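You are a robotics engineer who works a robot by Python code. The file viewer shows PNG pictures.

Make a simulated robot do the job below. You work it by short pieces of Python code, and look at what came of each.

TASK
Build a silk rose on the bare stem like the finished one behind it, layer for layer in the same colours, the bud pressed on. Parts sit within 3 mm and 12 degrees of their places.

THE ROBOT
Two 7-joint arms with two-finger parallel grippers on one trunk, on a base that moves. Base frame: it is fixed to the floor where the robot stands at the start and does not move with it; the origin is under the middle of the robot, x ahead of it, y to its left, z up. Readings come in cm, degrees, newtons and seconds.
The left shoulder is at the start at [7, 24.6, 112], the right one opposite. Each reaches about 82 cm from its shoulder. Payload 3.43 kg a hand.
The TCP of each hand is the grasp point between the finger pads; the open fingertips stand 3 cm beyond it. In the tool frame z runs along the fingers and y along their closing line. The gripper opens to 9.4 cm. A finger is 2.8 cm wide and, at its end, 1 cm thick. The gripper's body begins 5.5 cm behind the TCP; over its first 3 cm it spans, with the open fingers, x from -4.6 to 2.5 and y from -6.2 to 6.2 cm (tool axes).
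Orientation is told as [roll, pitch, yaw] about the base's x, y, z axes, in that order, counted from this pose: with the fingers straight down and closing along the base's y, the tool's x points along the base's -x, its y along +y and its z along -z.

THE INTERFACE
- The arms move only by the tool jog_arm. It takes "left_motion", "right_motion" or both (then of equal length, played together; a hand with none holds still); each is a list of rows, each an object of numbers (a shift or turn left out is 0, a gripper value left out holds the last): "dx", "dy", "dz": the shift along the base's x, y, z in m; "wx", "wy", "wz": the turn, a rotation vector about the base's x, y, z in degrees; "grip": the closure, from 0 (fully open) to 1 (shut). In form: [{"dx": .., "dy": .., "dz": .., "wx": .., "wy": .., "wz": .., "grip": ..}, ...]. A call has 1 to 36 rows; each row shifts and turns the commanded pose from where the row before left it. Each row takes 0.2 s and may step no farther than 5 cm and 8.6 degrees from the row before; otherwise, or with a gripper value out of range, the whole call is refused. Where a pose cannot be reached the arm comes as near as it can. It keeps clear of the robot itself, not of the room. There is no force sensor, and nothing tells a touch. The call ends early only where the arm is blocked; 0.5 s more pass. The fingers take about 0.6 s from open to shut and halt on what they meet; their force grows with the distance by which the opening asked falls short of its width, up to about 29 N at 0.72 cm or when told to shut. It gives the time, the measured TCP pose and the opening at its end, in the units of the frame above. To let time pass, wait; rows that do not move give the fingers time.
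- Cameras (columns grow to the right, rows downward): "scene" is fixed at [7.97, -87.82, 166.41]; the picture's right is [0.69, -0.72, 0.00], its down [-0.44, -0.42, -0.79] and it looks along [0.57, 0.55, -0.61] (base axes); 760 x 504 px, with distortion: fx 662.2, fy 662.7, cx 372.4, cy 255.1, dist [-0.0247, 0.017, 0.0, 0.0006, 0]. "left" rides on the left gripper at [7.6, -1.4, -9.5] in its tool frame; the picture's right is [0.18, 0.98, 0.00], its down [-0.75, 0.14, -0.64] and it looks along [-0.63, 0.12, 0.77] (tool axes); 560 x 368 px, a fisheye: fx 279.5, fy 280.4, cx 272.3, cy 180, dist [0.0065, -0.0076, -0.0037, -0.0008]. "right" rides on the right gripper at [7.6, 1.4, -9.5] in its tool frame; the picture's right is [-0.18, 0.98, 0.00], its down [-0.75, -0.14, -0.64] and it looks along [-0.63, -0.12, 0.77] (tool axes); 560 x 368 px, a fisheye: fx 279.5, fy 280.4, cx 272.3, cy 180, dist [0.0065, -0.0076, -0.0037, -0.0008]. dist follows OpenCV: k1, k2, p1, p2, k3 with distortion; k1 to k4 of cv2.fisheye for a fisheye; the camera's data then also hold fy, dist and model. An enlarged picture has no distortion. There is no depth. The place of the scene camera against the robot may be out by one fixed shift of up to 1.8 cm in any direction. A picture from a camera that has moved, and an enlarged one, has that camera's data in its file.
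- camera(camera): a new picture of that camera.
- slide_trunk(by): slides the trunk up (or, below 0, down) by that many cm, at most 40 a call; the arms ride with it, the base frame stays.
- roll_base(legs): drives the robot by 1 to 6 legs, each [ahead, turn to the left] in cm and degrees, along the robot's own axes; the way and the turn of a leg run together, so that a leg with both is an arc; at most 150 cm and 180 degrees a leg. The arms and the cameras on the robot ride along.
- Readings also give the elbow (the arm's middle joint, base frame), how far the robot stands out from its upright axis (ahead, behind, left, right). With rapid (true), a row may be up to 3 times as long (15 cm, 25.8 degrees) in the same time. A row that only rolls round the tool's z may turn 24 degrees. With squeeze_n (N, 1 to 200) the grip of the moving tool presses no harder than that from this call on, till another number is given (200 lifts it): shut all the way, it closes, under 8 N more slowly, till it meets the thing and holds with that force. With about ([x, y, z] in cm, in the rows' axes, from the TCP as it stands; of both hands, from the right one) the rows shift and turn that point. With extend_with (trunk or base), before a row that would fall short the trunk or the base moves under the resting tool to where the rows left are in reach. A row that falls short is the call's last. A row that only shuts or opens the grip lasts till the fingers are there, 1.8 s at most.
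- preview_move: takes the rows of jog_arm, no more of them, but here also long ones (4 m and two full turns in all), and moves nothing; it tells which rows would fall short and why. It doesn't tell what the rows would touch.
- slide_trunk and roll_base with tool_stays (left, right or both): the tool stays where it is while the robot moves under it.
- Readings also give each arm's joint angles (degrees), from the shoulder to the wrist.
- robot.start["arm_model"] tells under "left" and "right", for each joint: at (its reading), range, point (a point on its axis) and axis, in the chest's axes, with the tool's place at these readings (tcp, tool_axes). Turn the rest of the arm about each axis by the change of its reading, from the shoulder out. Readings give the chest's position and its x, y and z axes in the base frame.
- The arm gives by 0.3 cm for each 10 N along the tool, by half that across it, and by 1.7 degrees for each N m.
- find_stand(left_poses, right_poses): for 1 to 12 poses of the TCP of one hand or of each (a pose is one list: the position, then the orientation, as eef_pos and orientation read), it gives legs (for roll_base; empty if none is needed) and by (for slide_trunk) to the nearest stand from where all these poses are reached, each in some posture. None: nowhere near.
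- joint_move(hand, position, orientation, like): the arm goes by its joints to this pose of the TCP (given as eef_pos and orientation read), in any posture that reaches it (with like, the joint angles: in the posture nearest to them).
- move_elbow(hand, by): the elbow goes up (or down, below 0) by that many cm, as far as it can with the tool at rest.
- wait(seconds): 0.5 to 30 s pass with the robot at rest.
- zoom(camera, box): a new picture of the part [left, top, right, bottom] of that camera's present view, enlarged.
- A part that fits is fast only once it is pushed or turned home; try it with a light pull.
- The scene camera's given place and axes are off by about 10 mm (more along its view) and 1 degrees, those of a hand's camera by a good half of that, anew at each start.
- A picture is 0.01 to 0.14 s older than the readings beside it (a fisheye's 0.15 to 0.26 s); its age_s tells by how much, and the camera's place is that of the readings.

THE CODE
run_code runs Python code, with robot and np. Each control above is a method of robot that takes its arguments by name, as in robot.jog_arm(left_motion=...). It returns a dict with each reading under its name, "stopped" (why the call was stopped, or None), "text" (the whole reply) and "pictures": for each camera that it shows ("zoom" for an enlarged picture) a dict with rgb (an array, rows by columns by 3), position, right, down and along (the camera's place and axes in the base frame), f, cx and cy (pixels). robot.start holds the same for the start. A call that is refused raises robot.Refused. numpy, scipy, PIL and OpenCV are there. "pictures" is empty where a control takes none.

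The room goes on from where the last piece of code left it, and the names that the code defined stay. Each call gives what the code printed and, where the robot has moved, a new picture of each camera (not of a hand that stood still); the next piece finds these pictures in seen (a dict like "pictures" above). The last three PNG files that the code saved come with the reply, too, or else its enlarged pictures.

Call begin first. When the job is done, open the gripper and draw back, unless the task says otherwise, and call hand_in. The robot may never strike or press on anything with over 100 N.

Request:
begin()

```text
The code runs in /workdir/runs/start0.
time: 0.0
left_eef_pos: [54.39, 4.97, 109.56]
left_orientation: [-0.1, 0.0, 0.0]
left_finger_gap: 9.4
left_joint angles: [141.0, 2.0, 38.4, 72.2, 2.6, -92.6, 64.1]
left_elbow: [27.2, 23.78, 133.2]
right_eef_pos: [38.74, -31.77, 113.39]
right_orientation: [0.0, 0.0, 0.1]
right_finger_gap: 9.41
right_joint angles: [169.6, 65.6, 36.8, 115.8, -13.4, -124.6, 82.4]
right_elbow: [11.58, -50.25, 124.94]
trunk travel left (down, up): [-70.0, 14.0]
robot x, y, heading: [-0.69, 0.0, 0.0]
stands out: [60.4, 27.2, 31.4, 58.1]
chest position: [0.06, -0.12, 112.0]
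chest axes: [[1.0, 0.0, -0.0001], [0.0, 1.0, 0.0001], [0.0001, -0.0001, 1.0]]
at 0 s; pictures: scene, right, left
```

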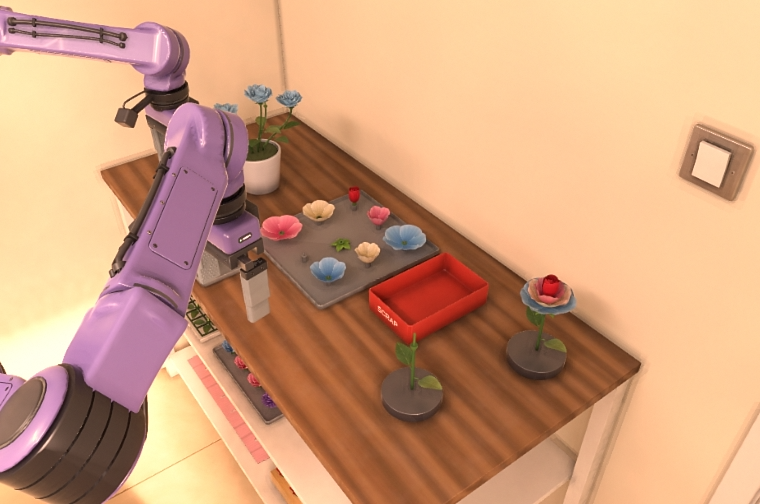

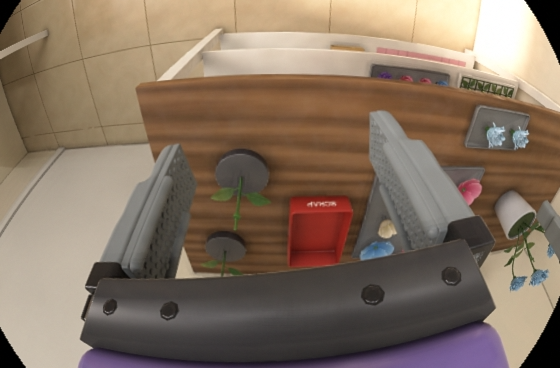

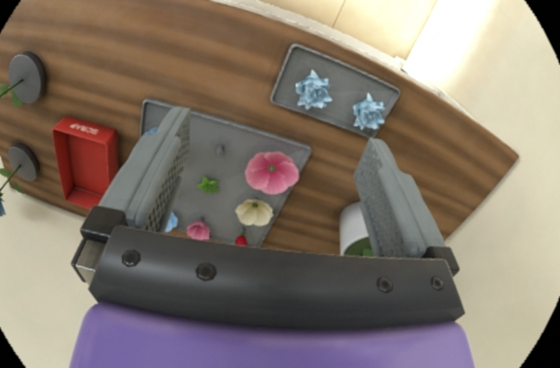

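```python
from PIL import Image
print(robot.start.keys())
for k,v in robot.start['pictures'].items():
    print(k,{a:b for a,b in v.items() if a!='rgb'})
def save(p,name): Image.fromarray(np.asarray(p['rgb']).astype('uint8')).save(name)
r=robot.zoom(camera='scene',box=[490,260,610,390]); save(r['pictures']['zoom'],'a.png'); print({a:b for a,b in r['pictures']['zoom'].items() if a!='rgb'}, r['pictures']['zoom']['rgb'].shape)
r=robot.zoom(camera='scene',box=[250,170,450,320]); save(r['pictures']['zoom'],'b.png')
r=robot.zoom(camera='scene',box=[360,320,470,430]); save(r['pictures']['zoom'],'c.png')
print(r['text'])
print(robot.start['arm_model'])
```

```text
dict_keys(['stopped', 'text', 'time', 'left_eef_pos', 'left_orientation', 'left_finger_gap', 'left_joint angles', 'left_elbow', 'right_eef_pos', 'right_orientation', 'right_finger_gap', 'right_joint angles', 'right_elbow', 'trunk travel left (down, up)', 'robot x, y, heading', 'stands out', 'chest position', 'chest axes', 'pictures', 'arm_model'])
scene {'position': array([  7.97, -87.82, 166.41]), 'right': array([ 0.6947, -0.7193,  0.    ]), 'down': array([-0.4372, -0.4223, -0.794 ]), 'along': array([ 0.5711,  0.5516, -0.6079]), 'f': 662.2, 'cx': 372.4, 'cy': 255.1, 'fy': 662.7, 'dist': array([-0.0247,  0.017 ,  0.    ,  0.0006,  0.    ]), 'model': 'radial', 'age_s': 0.069}
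right {'position': array([ 30.96, -30.32, 122.81]), 'right': array([1.816e-01, 9.834e-01, 7.000e-04]), 'down': array([ 0.7539, -0.1397,  0.642 ]), 'along': array([ 0.6314, -0.1161, -0.7668]), 'f': 279.5, 'cx': 272.3, 'cy': 180.0, 'fy': 280.4, 'dist': array([ 0.0065, -0.0076, -0.0037, -0.0008]), 'model': 'fisheye', 'age_s': 0.194}
left {'position': array([ 47.1 ,   3.65, 118.98]), 'right': array([-0.1841,  0.983 , -0.    ]), 'down': array([0.7531, 0.1411, 0.6426]), 'along': array([ 0.6316,  0.1182, -0.7662]), 'f': 279.5, 'cx': 272.3, 'cy': 180.0, 'fy': 280.4, 'dist': array([ 0.0065, -0.0076, -0.0037, -0.0008]), 'model': 'fisheye', 'age_s': 0.24}
{'position': array([  7.97, -87.82, 166.41]), 'right': array([ 0.6947, -0.7193,  0.    ]), 'down': array([-0.4372, -0.4223, -0.794 ]), 'along': array([ 0.5711,  0.5516, -0.6079]), 'f': 2562.2, 'cx': -308.7, 'cy': -18.9, 'age_s': 0.069} (505, 760, 3)
4.57 times; it has an f, cx and cy of its own
{'left': {'at': [140.98, 2.02, 38.45, 72.16, 2.6, -92.6, 64.14], 'range': [[-66.0, 170.0], [-23.0, 147.0], [-147.0, 147.0], [2.0, 144.0], [-164.0, 164.0], [-164.0, 164.0], [-172.0, 172.0]], 'point': [[6.99, 17.72, 0.01], [6.99, 24.64, 0.0], [12.45, 24.95, 6.75], [27.05, 23.82, 21.08], [36.66, 18.27, 21.4], [54.52, 5.06, 16.51], [54.52, 5.06, 11.01]], 'axis': [[0.0, -1.0, 0.0001], [-0.777, 0.0001, 0.6295], [-0.6291, -0.0353, -0.7765], [0.4658, 0.7826, -0.413], [-0.7851, 0.5808, 0.2151], [-0.7796, -0.3777, 0.4996], [-0.0009, 0.0005, 1.0]], 'slides': [False, False, False, False, False, False, False], 'tcp': [54.54, 5.06, -2.49], 'tool_axes': [[-1.0, -0.0003, -0.0009], [-0.0003, 1.0, -0.0005], [0.0009, -0.0005, -1.0]]}, 'right': {'at': [169.6, 65.63, 36.76, 115.77, -13.44, -124.58, 82.42], 'range': [[-66.0, 170.0], [-23.0, 147.0], [-147.0, 147.0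], [2.0, 144.0], [-164.0, 164.0], [-164.0, 164.0], [-172.0, 172.0]], 'point': [[6.99, -17.69, 0.01], [6.99, -24.61, 0.01], [7.63, -32.52, 3.54], [11.77, -50.25, 12.93], [21.31, -45.75, 16.4], [38.73, -31.68, 20.41], [38.73, -31.68, 14.91]], 'axis': [[0.0, -1.0, 0.0001], [0.9836, 0.0, -0.1804], [0.0744, -0.9109, 0.4059], [-0.4569, 0.3306, 0.8258], [0.7659, 0.6184, 0.1762], [0.8589, -0.1126, -0.4995], [0.0008, 0.0003, -1.0]], 'slides': [False, False, False, False, False, False, False], 'tcp': [38.74, -31.68, 1.41], 'tool_axes': [[-1.0, -0.0016, -0.0008], [-0.0016, 1.0, 0.0003], [0.0008, 0.0003, -1.0]]}}
at 0 s; pictures: a.png, b.png, c.png
```

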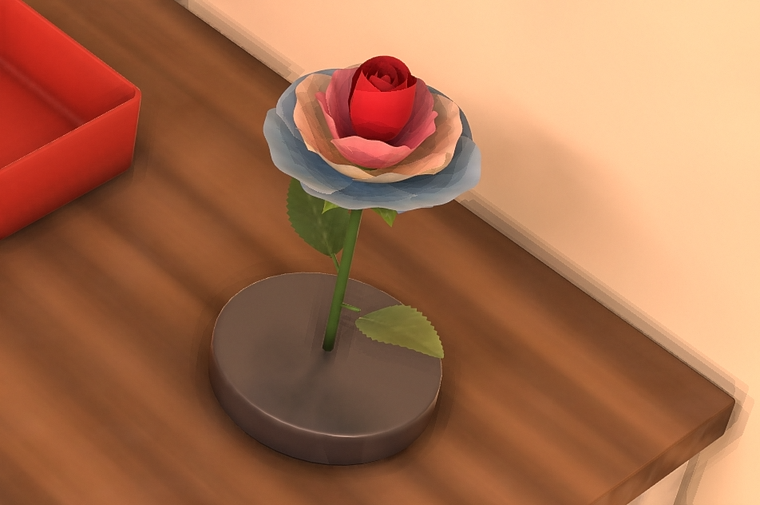

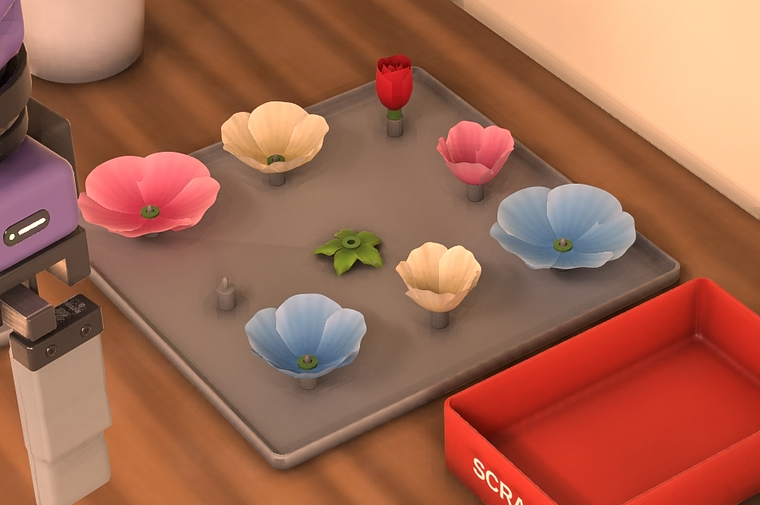

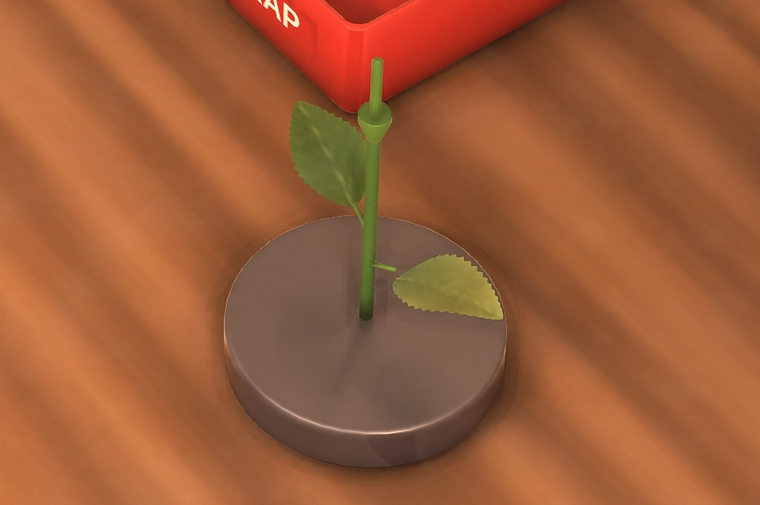

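```python
r=robot.zoom(camera='scene',box=[505,265,590,335]); save(r['pictures']['zoom'],'a.png')
r=robot.zoom(camera='scene',box=[285,215,405,295]); save(r['pictures']['zoom'],'b.png')
r=robot.zoom(camera='scene',box=[325,178,445,258]); save(r['pictures']['zoom'],'c.png')
```

```text
at 0 s; pictures: a.png, b.png, c.png
```

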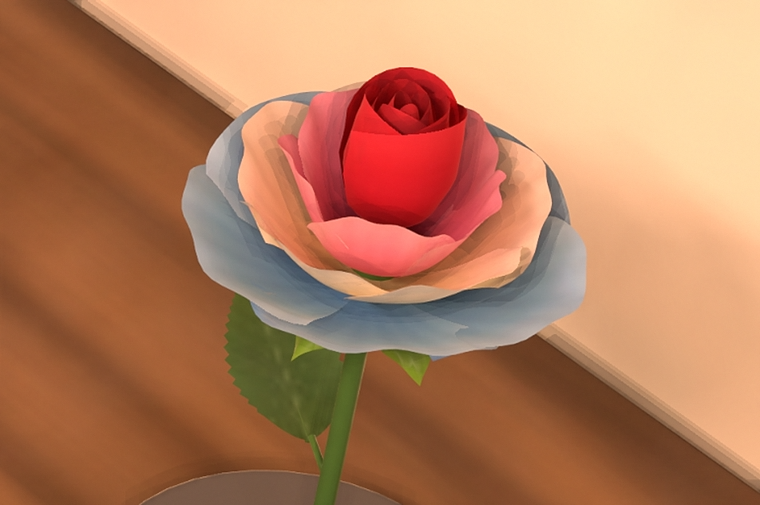

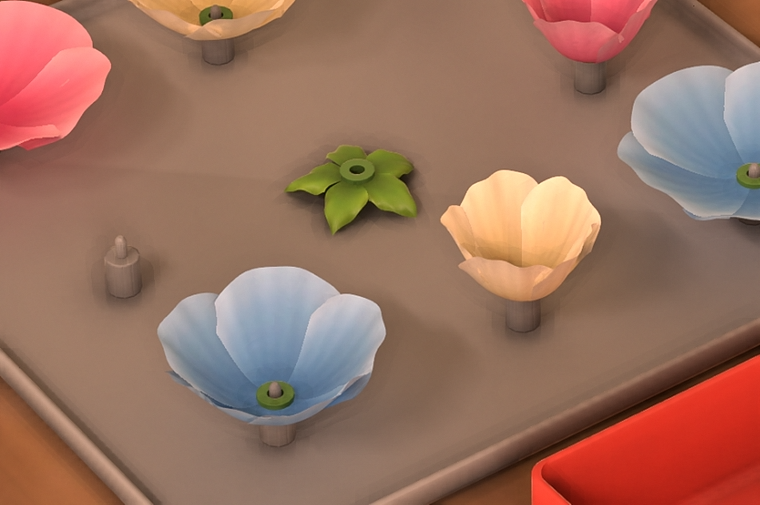

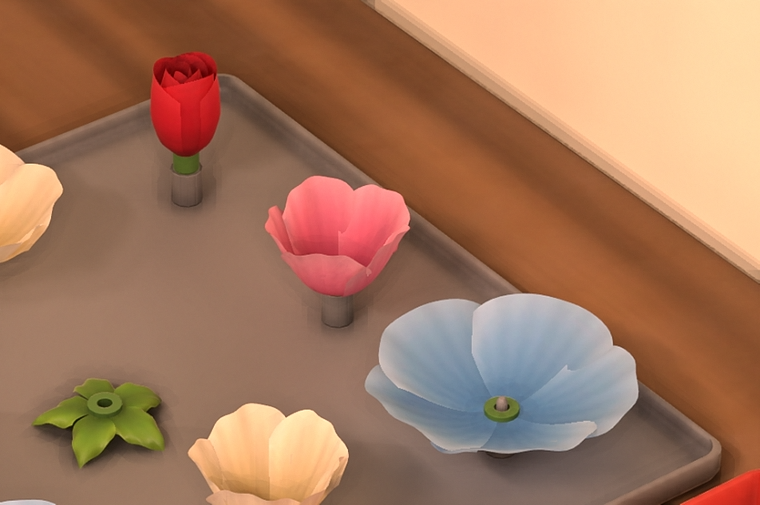

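```python
import cv2
from scipy.spatial.transform import Rotation as Rot
def ray(p,u,v):
    f=p['f'];fy=p.get('fy',f)
    K=np.array([[f,0,p['cx']],[0,fy,p['cy']],[0,0,1.]])
    pt=np.array([[[u,v]]],float)
    m=p.get('model')
    if m=='fisheye': x,y=cv2.fisheye.undistortPoints(pt,K,np.array(p['dist'],float))[0,0]
    elif m=='radial': x,y=cv2.undistortPoints(pt,K,np.array(p['dist'],float))[0,0]
    else: x,y=(u-p['cx'])/f,(v-p['cy'])/fy
    d=x*np.array(p['right'])+y*np.array(p['down'])+np.array(p['along'])
    return np.array(p['position'],float),d/np.linalg.norm(d)
def proj(p,P):
    P=np.atleast_2d(np.array(P,float))-p['position']
    c=np.stack([P@p['right'],P@p['down'],P@p['along']],1)
    f=p['f'];fy=p.get('fy',f)
    K=np.array([[f,0,p['cx']],[0,fy,p['cy']],[0,0,1.]])
    m=p.get('model')
    if m=='fisheye': o=cv2.fisheye.projectPoints(c[None],np.zeros(3),np.zeros(3),K,np.array(p['dist'],float))[0][0]
    elif m=='radial': o=cv2.projectPoints(c,np.zeros(3),np.zeros(3),K,np.array(p['dist'],float))[0][:,0]
    else: o=np.stack([f*c[:,0]/c[:,2]+p['cx'],fy*c[:,1]/c[:,2]+p['cy']],1)
    return o if len(o)>1 else o[0]
def tri(obs):
    A=np.zeros((3,3));b=np.zeros(3);rs=[ray(*o) for o in obs]
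    for o,d in rs:
        M=np.eye(3)-np.outer(d,d);A+=M;b+=M@o
    P=np.linalg.solve(A,b)
    return P,[float(np.linalg.norm(np.cross(P-o,d))) for o,d in rs]
def onz(p,u,v,z):
    o,d=ray(p,u,v);return o+d*(z-o[2])/d[2]
np.set_printoptions(precision=2,suppress=True,linewidth=150)
S=robot.start['pictures'];sc,L0,R0=S['scene'],S['left'],S['right']
print('calyx',tri([(sc,341,242),(L0,207,184)]))
print('peg',tri([(sc,304,259),(L0,221,150)]))
print('stem base',tri([(sc,412,390),(R0,241,176)]))
print('model base',tri([(sc,537,349),(R0,225,249)]))
print('stem tip',tri([(sc,414,333),(R0,237,230)]))
print('pinkL',tri([(sc,281,233),(L0,271,172)]))
print('table corner',tri([(sc,101,172),(L0,519,156)]))
print('bud',tri([(sc,354,190),(L0,241,242)]))
```

```text
calyx (array([85.11, -2.42, 79.98]), [1.957803772516925, 1.9578037725168864])
peg (array([76.37, -0.33, 79.7 ]), [1.4973771721088465, 1.4973771721088731])
stem base (array([ 63.76, -42.14,  82.31]), [1.1768937827855879, 1.1768937827855819])
model base (array([ 85.79, -52.08,  82.44]), [1.242637261576773, 1.2426372615767602])
stem tip (array([ 64.27, -41.86,  94.9 ]), [0.920931438190975, 0.9209314381910038])
pinkL (array([78.22,  8.99, 81.06]), [1.2573443658246375, 1.2573443658246464])
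table corner (array([56.68, 42.04, 93.69]), [0.4732763089083174, 0.4732763089083148])
bud (array([98.07,  6.17, 83.23]), [2.1958128114840205, 2.1958128114840245])
at 0 s; pictures: none, as the robot has not moved
```

```python
RREF=np.diag([-1.,1,-1])
def o2R(o): return Rot.from_euler('xyz',o,degrees=True).as_matrix()@RREF
def R2o(R): return Rot.from_matrix(R@RREF).as_euler('xyz',degrees=True)
st=dict(robot.start)
def upd(r):
    for k,v in r.items():
        if k not in('pictures','text'): st[k]=v
    if r.get('stopped'): print('STOPPED',r['stopped'])
    return r
def pose(h): return np.array(st[h+'_eef_pos'],float),o2R(st[h+'_orientation'])
def rows_to(h,P,R=None,step=3.,astep=6.,grip=None,frm=None):
    p0,R0_=frm if frm else pose(h)
    if R is None: R=R0_
    d=np.array(P,float)-p0; w=Rot.from_matrix(R@R0_.T).as_rotvec(degrees=True)
    n=int(max(1,np.ceil(np.linalg.norm(d)/step),np.ceil(np.linalg.norm(w)/astep)))
    row=dict(dx=d[0]/n/100,dy=d[1]/n/100,dz=d[2]/n/100,wx=w[0]/n,wy=w[1]/n,wz=w[2]/n)
    row={k:float(v) for k,v in row.items()}
    if grip is not None: row['grip']=grip
    return [dict(row) for _ in range(n)]
def jog(h,rows,**kw):
    r=None
    for i in range(0,len(rows),36):
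        r=upd(robot.jog_arm(**{h+'_motion':rows[i:i+36]},**kw))
        if r.get('stopped'): break
    return r
def go(h,P,o=None,**kw):
    R=None if o is None else (o if np.ndim(o)==2 else o2R(o))
    r=jog(h,rows_to(h,P,R,**kw))
    print(h,st[h+'_eef_pos'],st[h+'_orientation'],'gap',st[h+'_finger_gap'])
    return r
def prev(h,P,o=None,**kw):
    R=None if o is None else (o if np.ndim(o)==2 else o2R(o))
    return robot.preview_move(**{h+'_motion':rows_to(h,P,R,**kw)[:36]})['text']
views=[]
def shot(h,name=None):
    r=upd(robot.camera(camera=h)); p=r['pictures'][h]
    if h!='scene': p['tcp']=pose(h); 
    p['cam']=h
    if name: save(p,name)
    return p
def zoom(h,box,name=None):
    r=upd(robot.zoom(camera=h,box=[float(x) for x in box])); p=r['pictures']['zoom']
    if h!='scene': p['tcp']=pose(h)
    p['cam']=h
    if name: save(p,name)
    return p
r=go('right',[52,-38,110],[0,0,0]); print(r['text']); print(r['pictures'].keys())
robot.wait(seconds=0.5)
V1=shot('right','a.png')
```

```text
right [52.09, -37.95, 109.76] [0.1, 0.2, 0.1] gap 9.41
time: 1.8
left_eef_pos: [54.43, 4.96, 109.53]
left_orientation: [-0.1, 0.0, 0.0]
left_finger_gap: 9.4
left_joint angles: [140.9, 2.0, 38.4, 72.1, 2.6, -92.6, 64.1]
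left_elbow: [27.2, 23.78, 133.2]
right_eef_pos: [52.09, -37.95, 109.76]
right_orientation: [0.1, 0.2, 0.1]
right_finger_gap: 9.41
right_joint angles: [138.0, 56.7, 52.0, 85.4, -25.9, -118.9, 61.7]
right_elbow: [20.18, -47.68, 124.18]
right joints allow a turn about the tool's z of: [180.0, -270.0]
trunk travel left (down, up): [-70.0, 14.0]
robot x, y, heading: [-0.69, 0.0, 0.0]
stands out: [60.4, 27.2, 31.4, 54.9]
chest position: [0.09, -0.12, 112.0]
chest axes: [[1.0, 0.0, -0.0004], [0.0, 1.0, 0.0001], [0.0004, -0.0001, 1.0]]
dict_keys([])
at 2 s; pictures: scene, right, a.png
```

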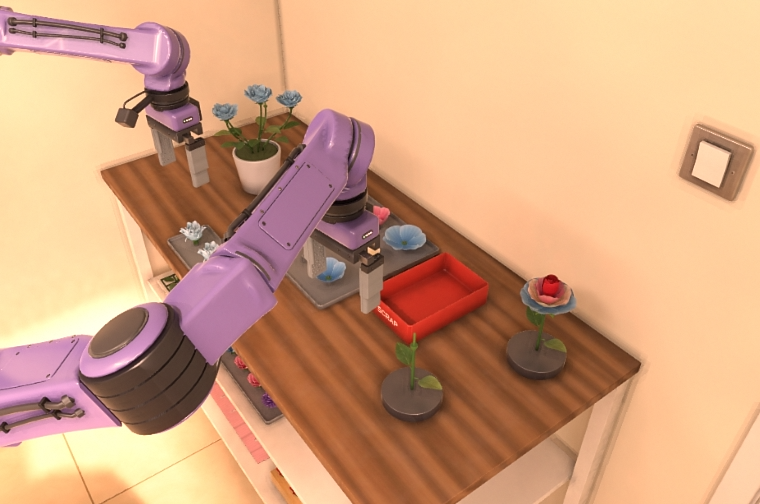

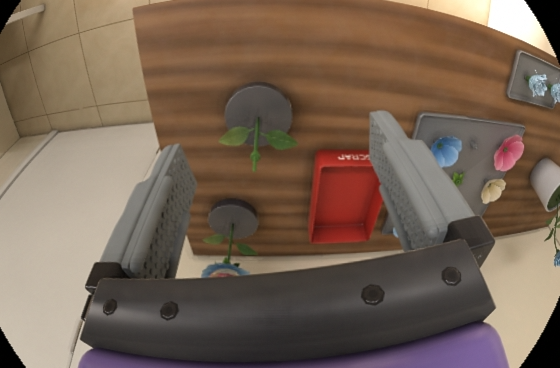

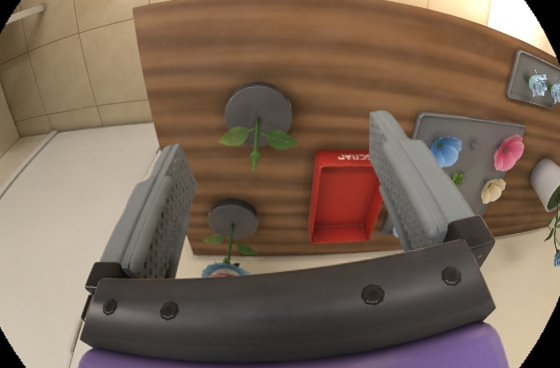

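```python
print('table corner R',tri([(R0,137,85),(V1,133,8)]))
print('stem base',tri([(V1,258,118),(R0,241,176)]))
print('tip',tri([(V1,255,170),(R0,237,230)]))
print('model base',tri([(V1,232,224),(R0,225,249)]))
go('right',[55,-12,110],[0,-15,0]); robot.wait(seconds=0.5)
V2=shot('right','a.png')
```

```text
table corner R (array([ 41.91, -57.69,  76.93]), [0.10457538762638954, 0.1045753876263701])
stem base (array([ 63.64, -42.49,  80.59]), [0.062360399021610426, 0.06236039902162378])
tip (array([ 62.85, -41.88,  94.9 ]), [0.09238082350220932, 0.09238082350218926])
model base (array([ 89.47, -54.22,  78.11]), [0.00855319126313199, 0.008553191263144697])
right [54.95, -11.96, 110.22] [0.0, -15.1, -0.2] gap 9.41
at 5 s; pictures: scene, right, a.png
```

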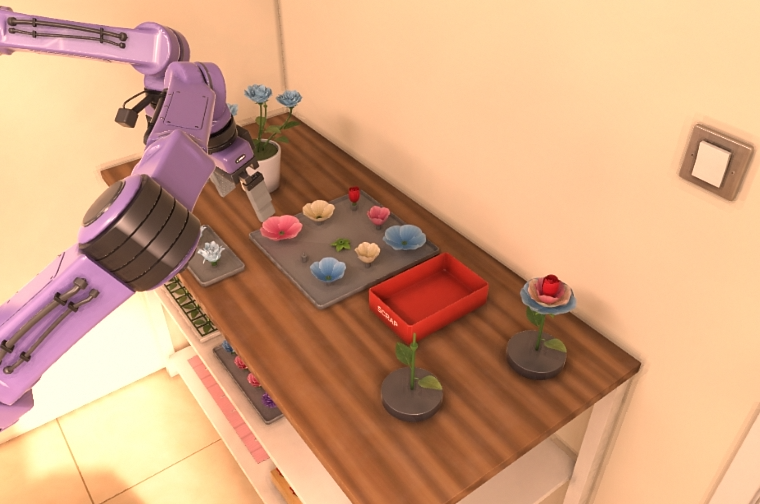

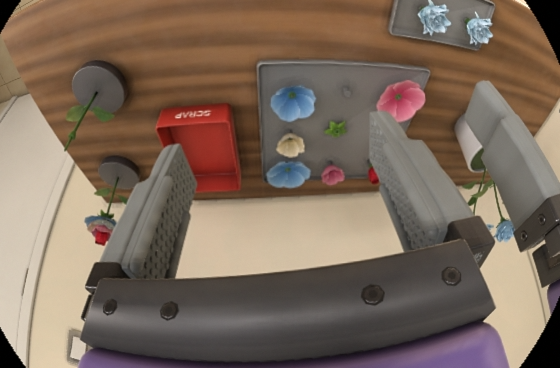

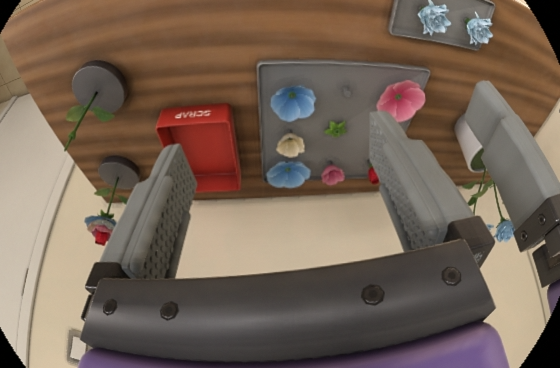

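```python
go('left',[38,28,112],[0,0,0])
for n,a,b in [('calyx',(457,178),(335,127)),('peg',(474,146),(347,93)),('blueM',(444,150),(293,101)),('pinkL',(506,152),(399,100)),('traycorner',(418,115),(258,63)),('tip',(255,170),(65,150)),('stembase',(258,118),(97,93)),('model base',(232,224),(117,177))]:
    print(n,tri([(V1,*a),(V2,*b)]))
for uv in [(133,8),(300,1),(380,8),(440,20),(490,37)]: print(onz(V1,*uv,76.5))
for uv in [(137,85),(250,74),(350,77),(450,91),(520,106)]: print(onz(R0,*uv,76.5))
for uv in [(190,254),(300,255),(400,252),(520,237)]: print('back',onz(V1,*uv,76.5))
```

```text
left [37.93, 27.91, 112.06] [-0.1, -0.1, 0.0] gap 9.4
calyx (array([83.63, -3.48, 79.8 ]), [0.040874006773932915, 0.04087400677392077])
peg (array([75.56, -1.22, 79.9 ]), [0.0061178215837216525, 0.006117821583711406])
blueM (array([ 73.5 , -10.66,  82.51]), [0.006144821031731847, 0.006144821031726652])
pinkL (array([77.59,  8.39, 80.87]), [0.025640463520429563, 0.025640463520436516])
traycorner (array([ 67.9 , -15.05,  78.61]), [0.1412803178242741, 0.14128031782429773])
tip (array([ 62.86, -41.99,  94.69]), [0.07866671819313206, 0.07866671819316007])
stembase (array([ 63.28, -42.32,  81.36]), [0.009996996538945804, 0.009996996538919098])
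model base (array([ 84.93, -52.49,  82.07]), [0.14683964411057793, 0.14683964411053602])
[ 41.85 -58.01  76.5 ]
[ 47.57 -33.15  76.5 ]
[ 49.67 -21.15  76.5 ]
[ 51.6  -10.38  76.5 ]
[54.06  1.26 76.5 ]
[ 42.02 -57.82  76.5 ]
[ 45.29 -36.8   76.5 ]
[ 48.56 -19.73  76.5 ]
[52.98  1.41 76.5 ]
[57.39 24.4  76.5 ]
back [101.7  -70.32  76.5 ]
back [106.72 -40.65  76.5 ]
back [113.02 -11.86  76.5 ]
back [123.78  42.76  76.5 ]
at 8 s; pictures: scene, left
```

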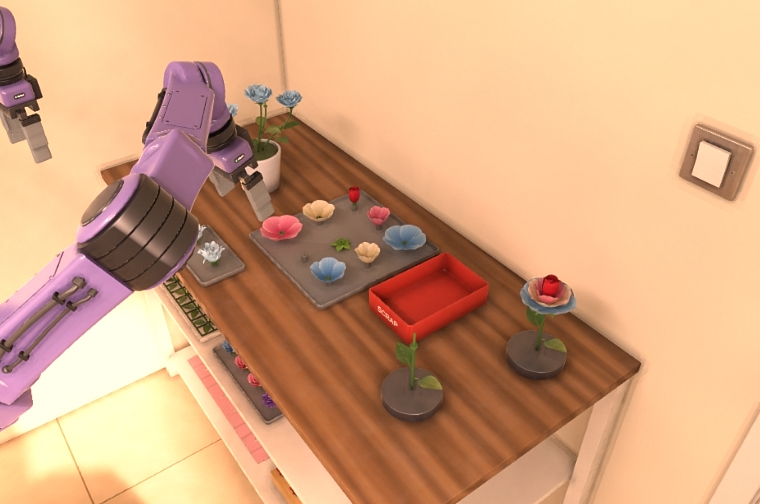

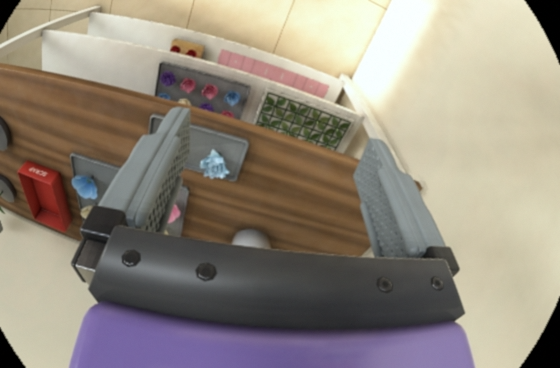

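```python
print(prev('left',[36,28,112],[0,45,0]))
go('left',[36,28,112],[0,45,0]); robot.wait(seconds=0.5)
VL=shot('left')
print(robot.find_stand(right_poses=[[96,4,88,0,0,0],[63,-42,105,0,0,0],[63,-42,95,0,0,0],[83.6,-3.5,82,0,0,0],[87,7,87,0,0,0]]))
```

```text
every row is in reach
left [36.02, 28.06, 112.01] [-0.1, 44.8, -0.1] gap 9.4
{'stopped': None, 'text': 'legs: [[22.5, 0.0], [0.0, 60.0]]\nby: 0.0', 'legs': [[22.5, 0.0], [0.0, 60.0]], 'by': 0.0, 'pictures': {}}
at 10 s; pictures: scene, left
```

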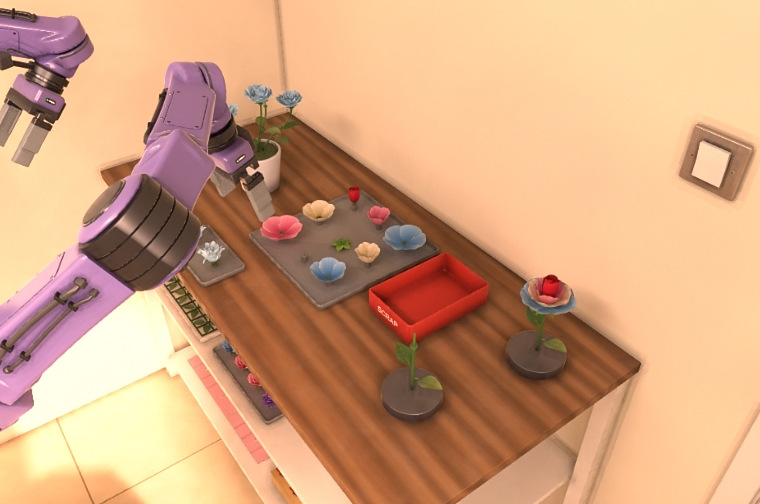

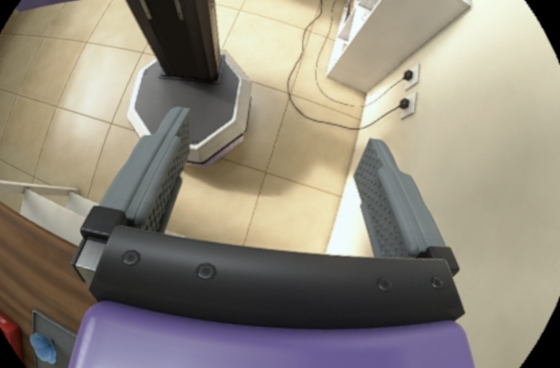

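```python
for uv in [(128,115),(145,145),(195,163),(240,135),(252,85),(228,52),(140,72),(205,166),(247,137)]:
    print(uv,onz(VL,*uv,25),onz(VL,*uv,5))
print('leg',onz(VL,80,191,0))
print('wall',onz(VL,362,100,0),onz(VL,325,255,0))
Z=zoom('left',[100,20,300,190],'a.png')
```

```text
(128, 115) [ 11.52 -19.38  25.  ] [  6.29 -28.69   5.  ]
(145, 145) [22.14 -9.71 25.  ] [ 19.05 -17.07   5.  ]
(195, 163) [26.15 10.36 25.  ] [23.87  7.04  5.  ]
(240, 135) [13.75 24.87 25.  ] [ 8.97 24.49  5.  ]
(252, 85) [-6.43 26.27 25.  ] [-15.28  26.16   5.  ]
(228, 52) [-19.37  14.61  25.  ] [-30.83  12.15   5.  ]
(140, 72) [ -6.65 -19.14  25.  ] [-15.55 -28.4    5.  ]
(205, 166) [26.71 14.12 25.  ] [24.54 11.57  5.  ]
(247, 137) [14.1 27.5 25. ] [ 9.39 27.64  5.  ]
leg [ 44.35 -50.25   0.  ]
wall [-21.32  82.32   0.  ] [57.2  70.91  0.  ]
at 10 s; pictures: a.png
```

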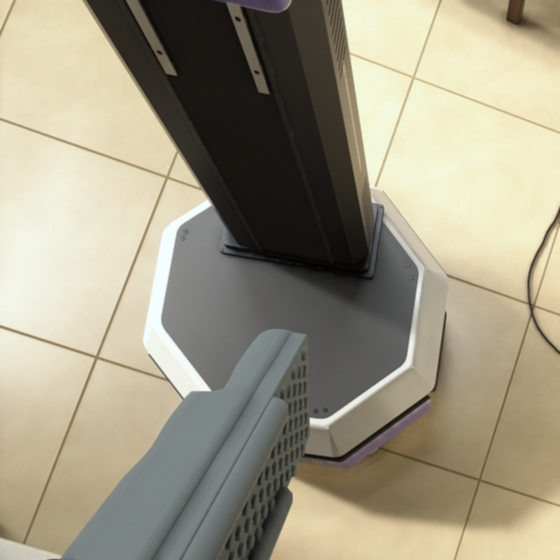

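```python
go('left',[32,30,114],[0,0,0])
go('right',[42,-32,114],[0,0,0])
r=upd(robot.roll_base(legs=[[17,0]])); print(r['text'])
```

```text
left [32.16, 29.92, 113.91] [0.2, 0.3, 0.3] gap 9.4
right [42.14, -32.13, 113.94] [0.2, -0.4, -0.1] gap 9.41
time: 16.5
left_eef_pos: [49.12, 30.03, 114.07]
left_orientation: [0.1, 0.3, 0.3]
left_finger_gap: 9.4
left_joint angles: [170.6, 76.3, 47.0, 127.4, -0.3, -140.7, 105.1]
left_elbow: [27.22, 52.5, 120.52]
right_eef_pos: [59.19, -32.11, 113.67]
right_orientation: [-0.1, -0.2, 0.0]
right_finger_gap: 9.41
right_joint angles: [155.8, 64.4, 49.1, 108.4, -15.0, -127.7, 83.0]
right_elbow: [31.63, -49.91, 124.46]
trunk travel left (down, up): [-70.0, 14.0]
robot x, y, heading: [17.18, -0.06, 0.1]
stands out: [47.2, 27.2, 59.6, 57.4]
chest position: [16.95, 0.05, 112.01]
chest axes: [[1.0, 0.0016, -0.0017], [-0.0016, 1.0, 0.0], [0.0017, 0.0, 1.0]]
at 16 s; pictures: scene, right, left
```

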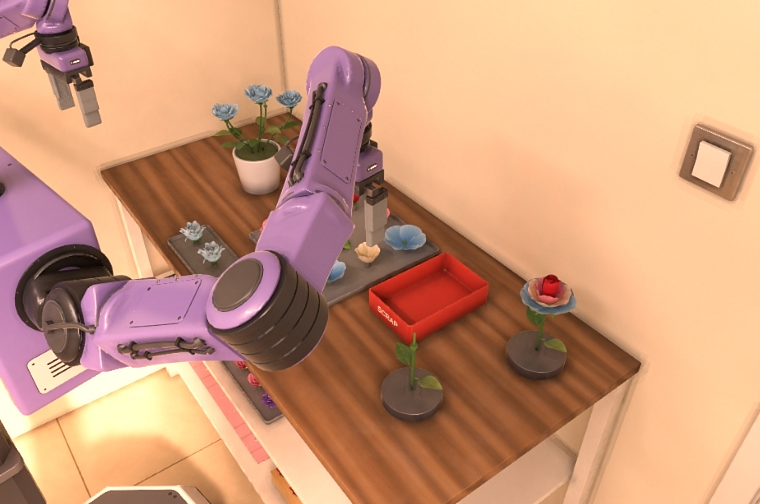

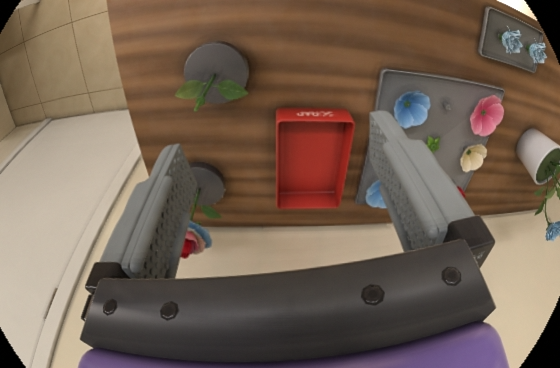

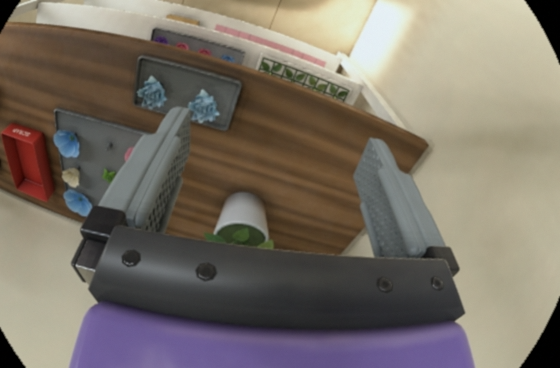

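```python
CAL=[]
def settle(t=0.5): upd(robot.wait(seconds=t))
poses=[([60,-32,113],[0,0,0]),([66,-40,110],[0,0,-20]),([66,-42,110],[0,-10,20]),([66,-30,108],[15,0,30]),([68,-22,106],[0,0,55]),([68,-20,106],[-15,-10,20]),([68,-18,104],[0,-20,0]),([66,-24,108],[0,10,-15]),([62,-30,108],[-20,0,-30]),([55,-36,106],[0,-20,-10]),([58,-26,104],[10,-15,10])]
for P,o in poses:
    t=prev('right',P,o)
    if 'every row' not in t: print(P,o,t); continue
    go('right',P,o); settle()
    CAL.append(shot('right'))
im=np.concatenate([np.concatenate([CAL[min(j*3+i,len(CAL)-1)]['rgb'] for i in range(3)],1) for j in range(4)],0)
Image.fromarray(im).save('a.png')
```

```text
right [59.82, -31.93, 113.21] [-0.2, -0.2, 0.1] gap 9.41
right [65.88, -40.04, 110.23] [0.0, 0.0, -19.8] gap 9.41
right [66.1, -41.85, 109.79] [0.2, -9.9, 20.0] gap 9.41
right [65.85, -30.02, 108.05] [15.0, 0.2, 29.9] gap 9.41
right [68.28, -22.19, 106.03] [-0.2, -0.1, 54.9] gap 9.41
right [67.94, -19.75, 105.98] [-14.8, -10.0, 19.8] gap 9.41
right [67.82, -17.93, 103.93] [0.1, -20.0, 0.0] gap 9.41
right [66.25, -24.26, 108.05] [-0.1, 9.9, -15.0] gap 9.41
right [62.04, -29.97, 108.1] [-20.1, 0.1, -30.2] gap 9.41
right [54.84, -36.03, 106.12] [0.2, -20.3, -10.0] gap 9.41
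right [58.05, -25.92, 103.7] [9.7, -15.0, 10.3] gap 9.41
at 38 s; pictures: scene, right, a.png
```

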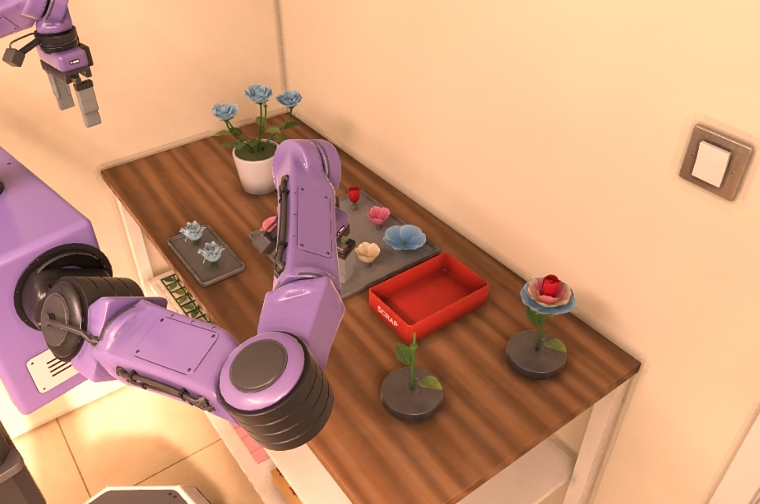

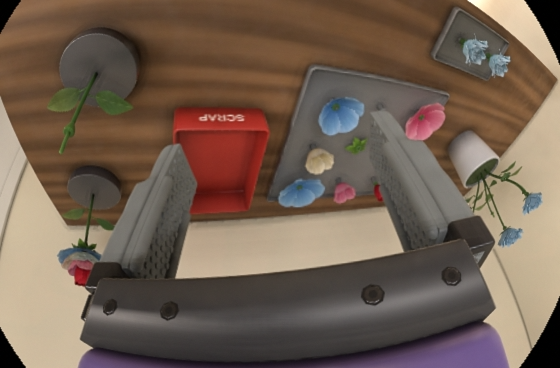

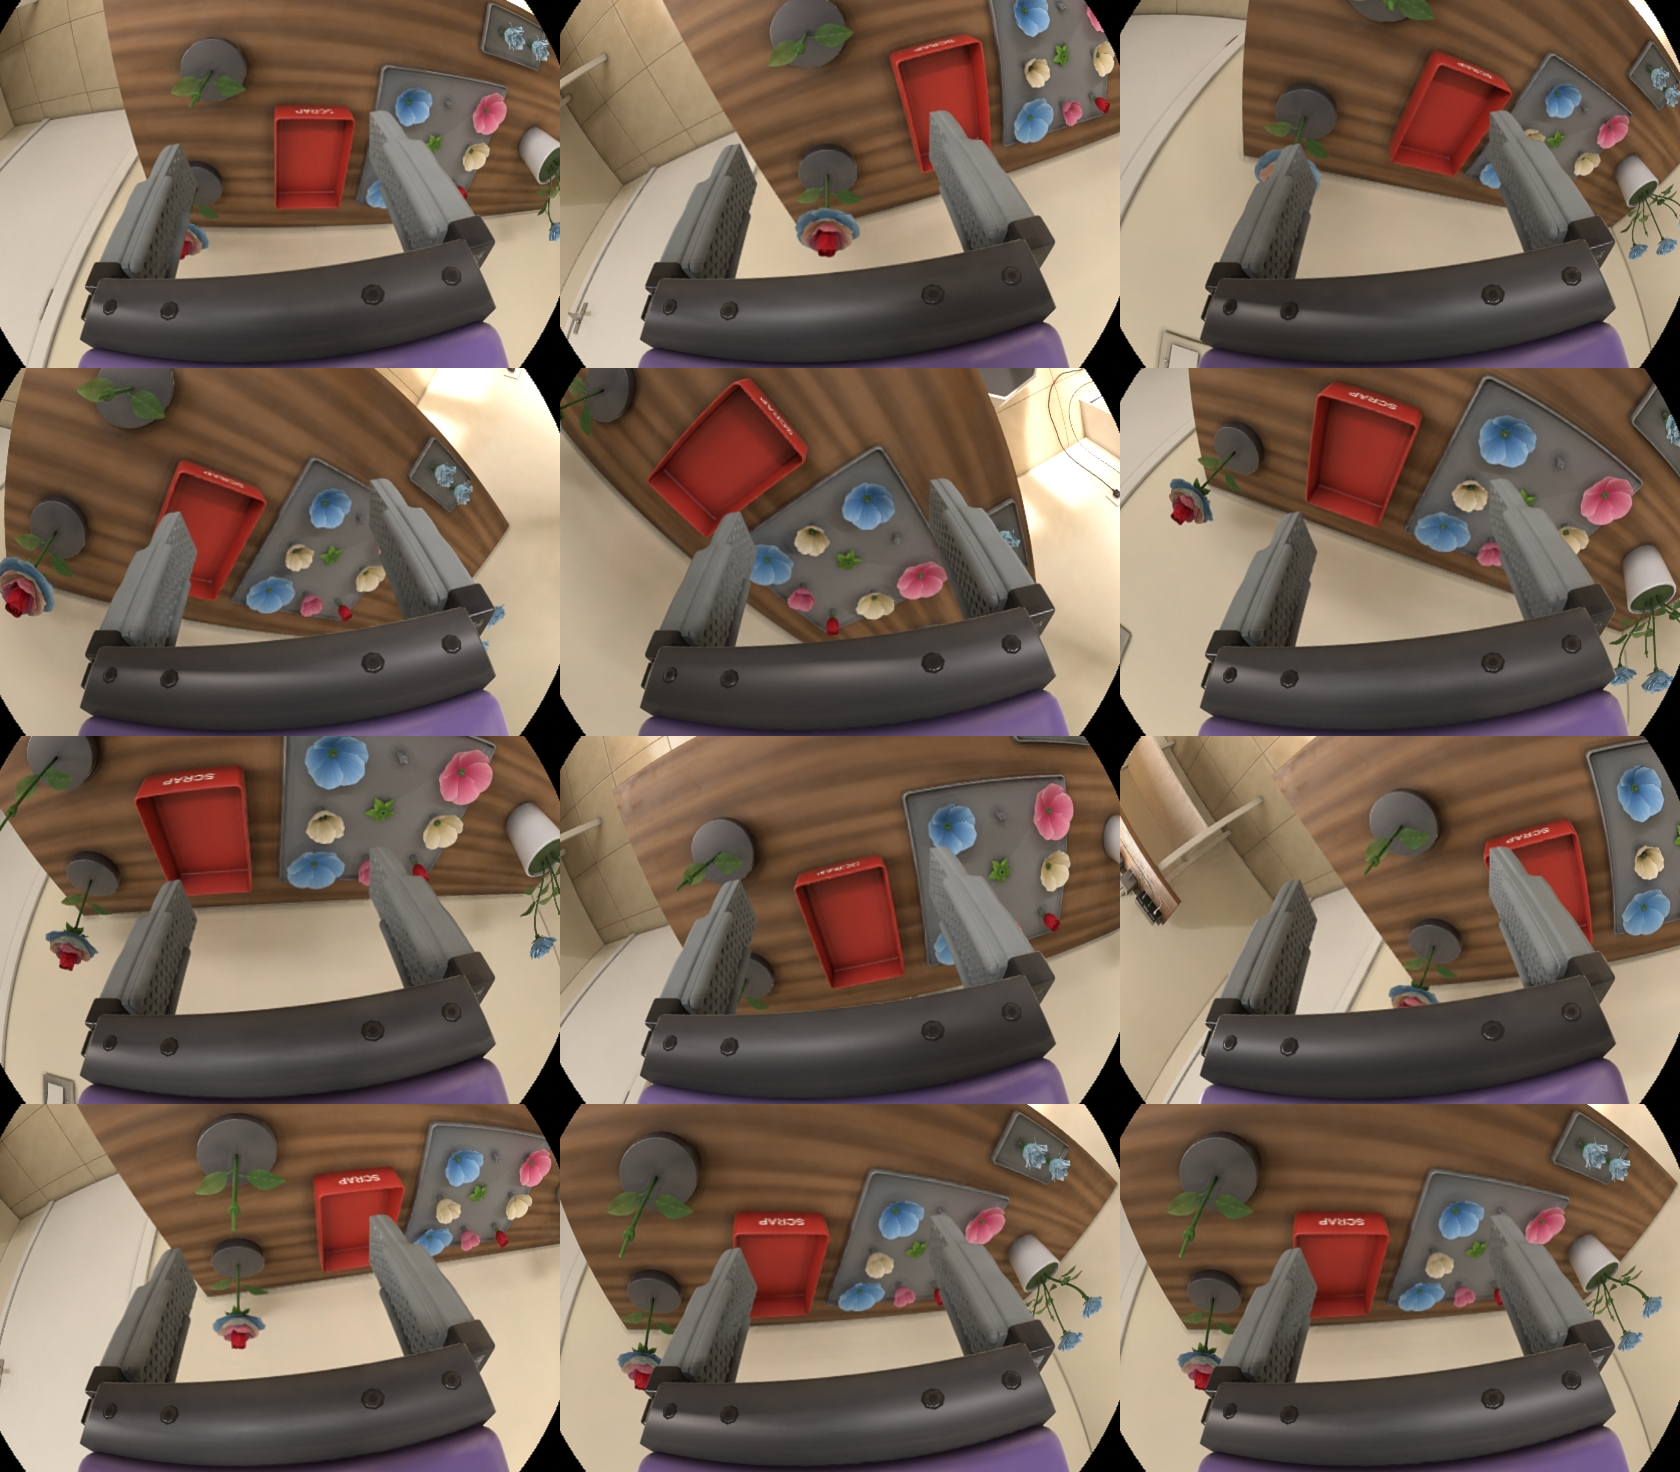

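```python
from scipy.optimize import least_squares
def gmask(cam):
    m=np.full((368,560),255,np.uint8)
    if cam=='right':
        cv2.fillPoly(m,[np.array([(60,368),(78,270),(125,190),(165,135),(188,138),(204,175),(190,268),(400,240),(365,170),(364,105),(392,105),(440,150),(500,225),(520,368)])],0)
    else:
        cv2.fillPoly(m,[np.array([(50,368),(66,250),(120,150),(168,100),(197,102),(195,160),(175,228),(370,248),(348,180),(366,130),(390,135),(425,180),(466,250),(480,368)])],0)
    yy,xx=np.mgrid[:368,:560]; m[np.hypot(xx-272,yy-180)>280]=0
    return m
def ortho(p,z=80,x0=45,x1=105,y0=-65,y1=25,s=12):
    xs=np.arange(x0,x1,1/s);ys=np.arange(y0,y1,1/s)
    X,Y=np.meshgrid(xs,ys);P=np.stack([X,Y,np.full_like(X,z)],-1).reshape(-1,3)
    uv=proj(p,P).reshape(len(ys),len(xs),2).astype('float32')
    return cv2.remap(p['rgb'],uv[...,0],uv[...,1],cv2.INTER_CUBIC),uv
def feats(p):
    im,uv=ortho(p)
    m=cv2.remap(gmask(p['cam']),uv[...,0],uv[...,1],cv2.INTER_NEAREST); m=cv2.erode(m,np.ones((9,9),np.uint8))
    g=cv2.cvtColor(im,cv2.COLOR_RGB2GRAY)
    k,d=cv2.SIFT_create(contrastThreshold=0.012).detectAndCompute(g,m)
    xy=np.array([q.pt for q in k],'float32'); sz=np.array([q.size for q in k])
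    pu=np.stack([cv2.remap(uv[...,c].copy(),xy[:,0][None],xy[:,1][None],cv2.INTER_LINEAR)[0] for c in (0,1)],1)
    ok=sz<14
    return pu[ok],d[ok],xy[ok]
def camdirs(p,uv):
    K=np.array([[p['f'],0,p['cx']],[0,p.get('fy',p['f']),p['cy']],[0,0,1.]])
    if p.get('model')=='fisheye': q=cv2.fisheye.undistortPoints(np.array(uv,float)[None],K,np.array(p['dist'],float))[0]
    else: q=(np.array(uv,float)-[p['cx'],p['cy']])/p['f']
    q=np.c_[q,np.ones(len(q))];return q/np.linalg.norm(q,axis=1,keepdims=True)
def Cm(p):
    M=np.stack([p['right'],p['down'],p['along']],1);U,_,Vt=np.linalg.svd(M);return U@Vt
def matches(V):
    F=[feats(p) for p in V];M=[]
    bf=cv2.BFMatcher()
    for i in range(len(V)):
        for j in range(i+1,len(V)):
            mm=bf.knnMatch(F[i][1],F[j][1],k=2)
            g=[(a.queryIdx,a.trainIdx) for a,b in mm if a.distance<0.75*b.distance and np.linalg.norm(F[i][2][a.queryIdx]-F[j][2][a.trainIdx])<50]
            if len(g)<3: continue
            g=np.array(g);M.append((i,j,camdirs(V[i],F[i][0][g[:,0]]),camdirs(V[j],F[j][0][g[:,1]])))
    return M
MM=matches(CAL);print(sum(len(m[2]) for m in MM))
def epi(x,V,M,ex=None):
    dR=Rot.from_rotvec(x[3:6],degrees=True).as_matrix();out=[]
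    for i,j,a,b in M:
        Ci,Cj=Cm(V[i]),Cm(V[j]);oi=V[i]['position']+Ci@x[:3];oj=V[j]['position']+Cj@x[:3]
        da=a@(Ci@dR).T;db=b@(Cj@dR).T;t=oj-oi;t/=np.linalg.norm(t)
        na=np.cross(t,da);nb=np.cross(t,db)
        out.append(280*np.sum(na*db,1)/np.sqrt((na**2).sum(1)+(nb**2).sum(1)))
    return np.concatenate(out)
print(np.median(abs(epi(np.zeros(6),CAL,MM))))
s=least_squares(epi,np.zeros(6),args=(CAL,MM),loss='cauchy',f_scale=0.3)
print(s.x,np.median(abs(s.fun)),np.sqrt(np.diag(np.linalg.inv(s.jac.T@s.jac)))*0.3)
```

```text
1809
0.964736318303308
[-0.49 -0.12  0.57  0.97  0.42  0.31] 0.42432934859996085 [0.02 0.03 0.02 0.03 0.03 0.02]
at 38 s; pictures: none, as the robot has not moved
```

```python
np.set_printoptions(precision=3)
for p in CAL+[V1,V2]:
    P,R=p['tcp'];print(R.T@(p['position']-P),Rot.from_matrix(R.T@Cm(p)).as_rotvec(degrees=True),p['age_s'])
for k in range(4):
    p=shot('right');print(st['right_eef_pos'],st['right_orientation'],p['position'],p['along']); settle()
```

```text
[ 7.637  1.54  -9.546] [-28.99  -34.954  96.069] 0.195
[ 7.753  1.577 -9.5  ] [-28.897 -34.897  96.304] 0.203
[ 7.703  1.39  -9.599] [-28.881 -34.851  96.276] 0.208
[ 7.531  1.482 -9.556] [-28.971 -34.856  96.042] 0.199
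[ 7.591  1.672 -9.416] [-29.157 -34.756  96.022] 0.189
[ 7.717  1.498 -9.575] [-28.9   -34.93   96.096] 0.178
[ 7.49   1.295 -9.673] [-28.992 -34.859  96.028] 0.186
[ 7.881  1.591 -9.509] [-28.937 -34.886  96.048] 0.192
[ 7.641  1.266 -9.447] [-29.086 -34.808  96.014] 0.182
[ 7.631  1.392 -9.412] [-28.968 -34.921  95.979] 0.204
[ 7.6    1.479 -9.688] [-28.937 -34.98   95.978] 0.195
[ 7.721  1.43  -9.591] [-29.031 -35.213  95.957] 0.177
[ 7.752  1.465 -9.601] [-28.981 -34.894  95.99 ] 0.206
[58.03, -25.89, 103.68] [9.7, -15.1, 10.3] [ 48.33 -27.83 111.16] [ 0.796  0.157 -0.584]
[58.03, -25.9, 103.68] [9.8, -15.1, 10.3] [ 48.33 -27.84 111.16] [ 0.796  0.157 -0.584]
[58.03, -25.9, 103.69] [9.8, -15.1, 10.3] [ 48.33 -27.84 111.17] [ 0.796  0.157 -0.584]
[58.03, -25.9, 103.68] [9.8, -15.1, 10.3] [ 48.33 -27.84 111.16] [ 0.796  0.157 -0.584]
at 40 s; pictures: scene
```

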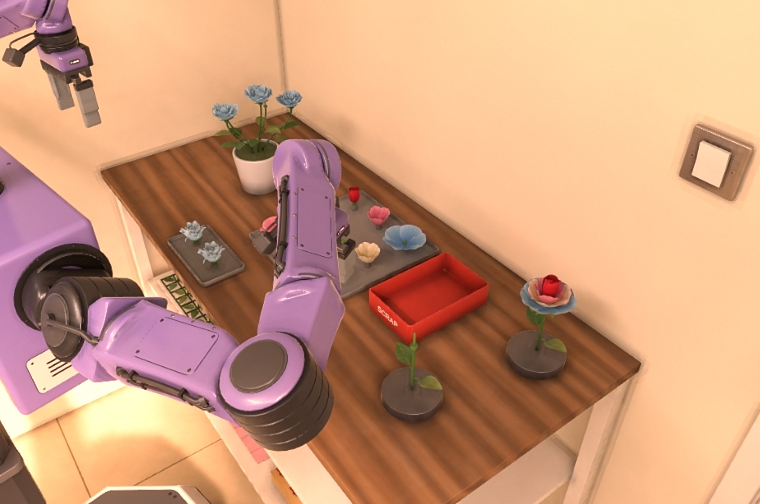

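```python
T=[]
for d in [(0,0,1),(0,0,1),(1,0,0),(-1,0,0),(0,0,-1),(0,0,-1),(0,0.1,0),(0,0.1,0),(0,-0.2,0)]:
    jog('right',[dict(dx=d[0]/100,dy=d[1]/100,dz=d[2]/100)]); settle()
    p=shot('right');T.append(p);print(d,st['right_eef_pos'],st['right_orientation'],p['position'],p['along'],st['right_joint angles'])
# image shift between same commanded poses
def shift(a,b):
    m=gmask('right'); ga=cv2.cvtColor(a['rgb'],cv2.COLOR_RGB2GRAY);gb=cv2.cvtColor(b['rgb'],cv2.COLOR_RGB2GRAY)
    k=cv2.goodFeaturesToTrack(ga,100,0.02,8,mask=cv2.erode(m,np.ones((21,21),np.uint8)))
    k2,s_,_=cv2.calcOpticalFlowPyrLK(ga,gb,k,None,winSize=(15,15))
    return np.median((k2-k)[:,0],0)
print(shift(CAL[-1],T[5]),shift(T[0],T[4]),shift(T[1],T[3]),shift(T[5],T[6]),shift(T[6],T[7]),shift(T[5],T[8]))
```

```text
(0, 0, 1) [57.91, -25.92, 104.88] [9.8, -15.2, 10.3] [ 48.22 -27.99 112.25] [ 0.795  0.158 -0.585] [148.5, 79.4, 49.8, 129.7, -44.0, -95.5, 65.4]
(0, 0, 1) [58.02, -26.01, 105.9] [9.7, -15.2, 10.3] [ 48.11 -27.79 113.06] [ 0.796  0.158 -0.584] [149.5, 78.8, 50.3, 129.0, -42.1, -96.7, 65.7]
(1, 0, 0) [58.96, -26.03, 105.83] [9.7, -15.1, 10.3] [ 49.2  -27.89 113.09] [ 0.796  0.158 -0.584] [148.5, 76.8, 50.2, 126.9, -42.5, -95.0, 64.1]
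(-1, 0, 0) [58.09, -25.9, 105.82] [9.7, -15.2, 10.3] [ 48.2  -27.98 113.13] [ 0.796  0.159 -0.584] [149.7, 78.6, 50.0, 128.8, -42.2, -96.4, 65.5]
(0, 0, -1) [57.97, -26.02, 104.79] [9.7, -15.2, 10.3] [ 48.31 -27.98 112.12] [ 0.796  0.16  -0.584] [148.9, 79.4, 49.2, 129.6, -44.2, -95.3, 65.1]
(0, 0, -1) [57.9, -25.86, 103.93] [9.7, -15.1, 10.4] [ 48.26 -27.87 111.08] [ 0.797  0.157 -0.584] [148.1, 79.9, 48.5, 130.4, -46.1, -94.0, 64.7]
(0, 0.1, 0) [57.89, -25.85, 103.94] [9.7, -15.1, 10.4] [ 48.26 -27.86 111.09] [ 0.797  0.157 -0.584] [148.1, 79.9, 48.5, 130.4, -46.1, -94.0, 64.7]
(0, 0.1, 0) [58.03, -25.9, 103.75] [9.7, -15.1, 10.4] [ 48.31 -27.87 111.04] [ 0.796  0.159 -0.584] [148.0, 79.6, 48.5, 130.4, -46.1, -93.7, 64.8]
(0, -0.2, 0) [57.88, -25.95, 103.95] [9.7, -15.1, 10.3] [ 48.18 -27.82 111.  ] [ 0.796  0.157 -0.584] [148.2, 80.1, 48.4, 130.5, -46.1, -94.2, 64.7]
[0.064 0.23 ] [0.561 0.087] [ 0.277 -0.284] [-0.037 -0.014] [-0.428  0.075] [0.172 0.242]
at 50 s; pictures: scene
```

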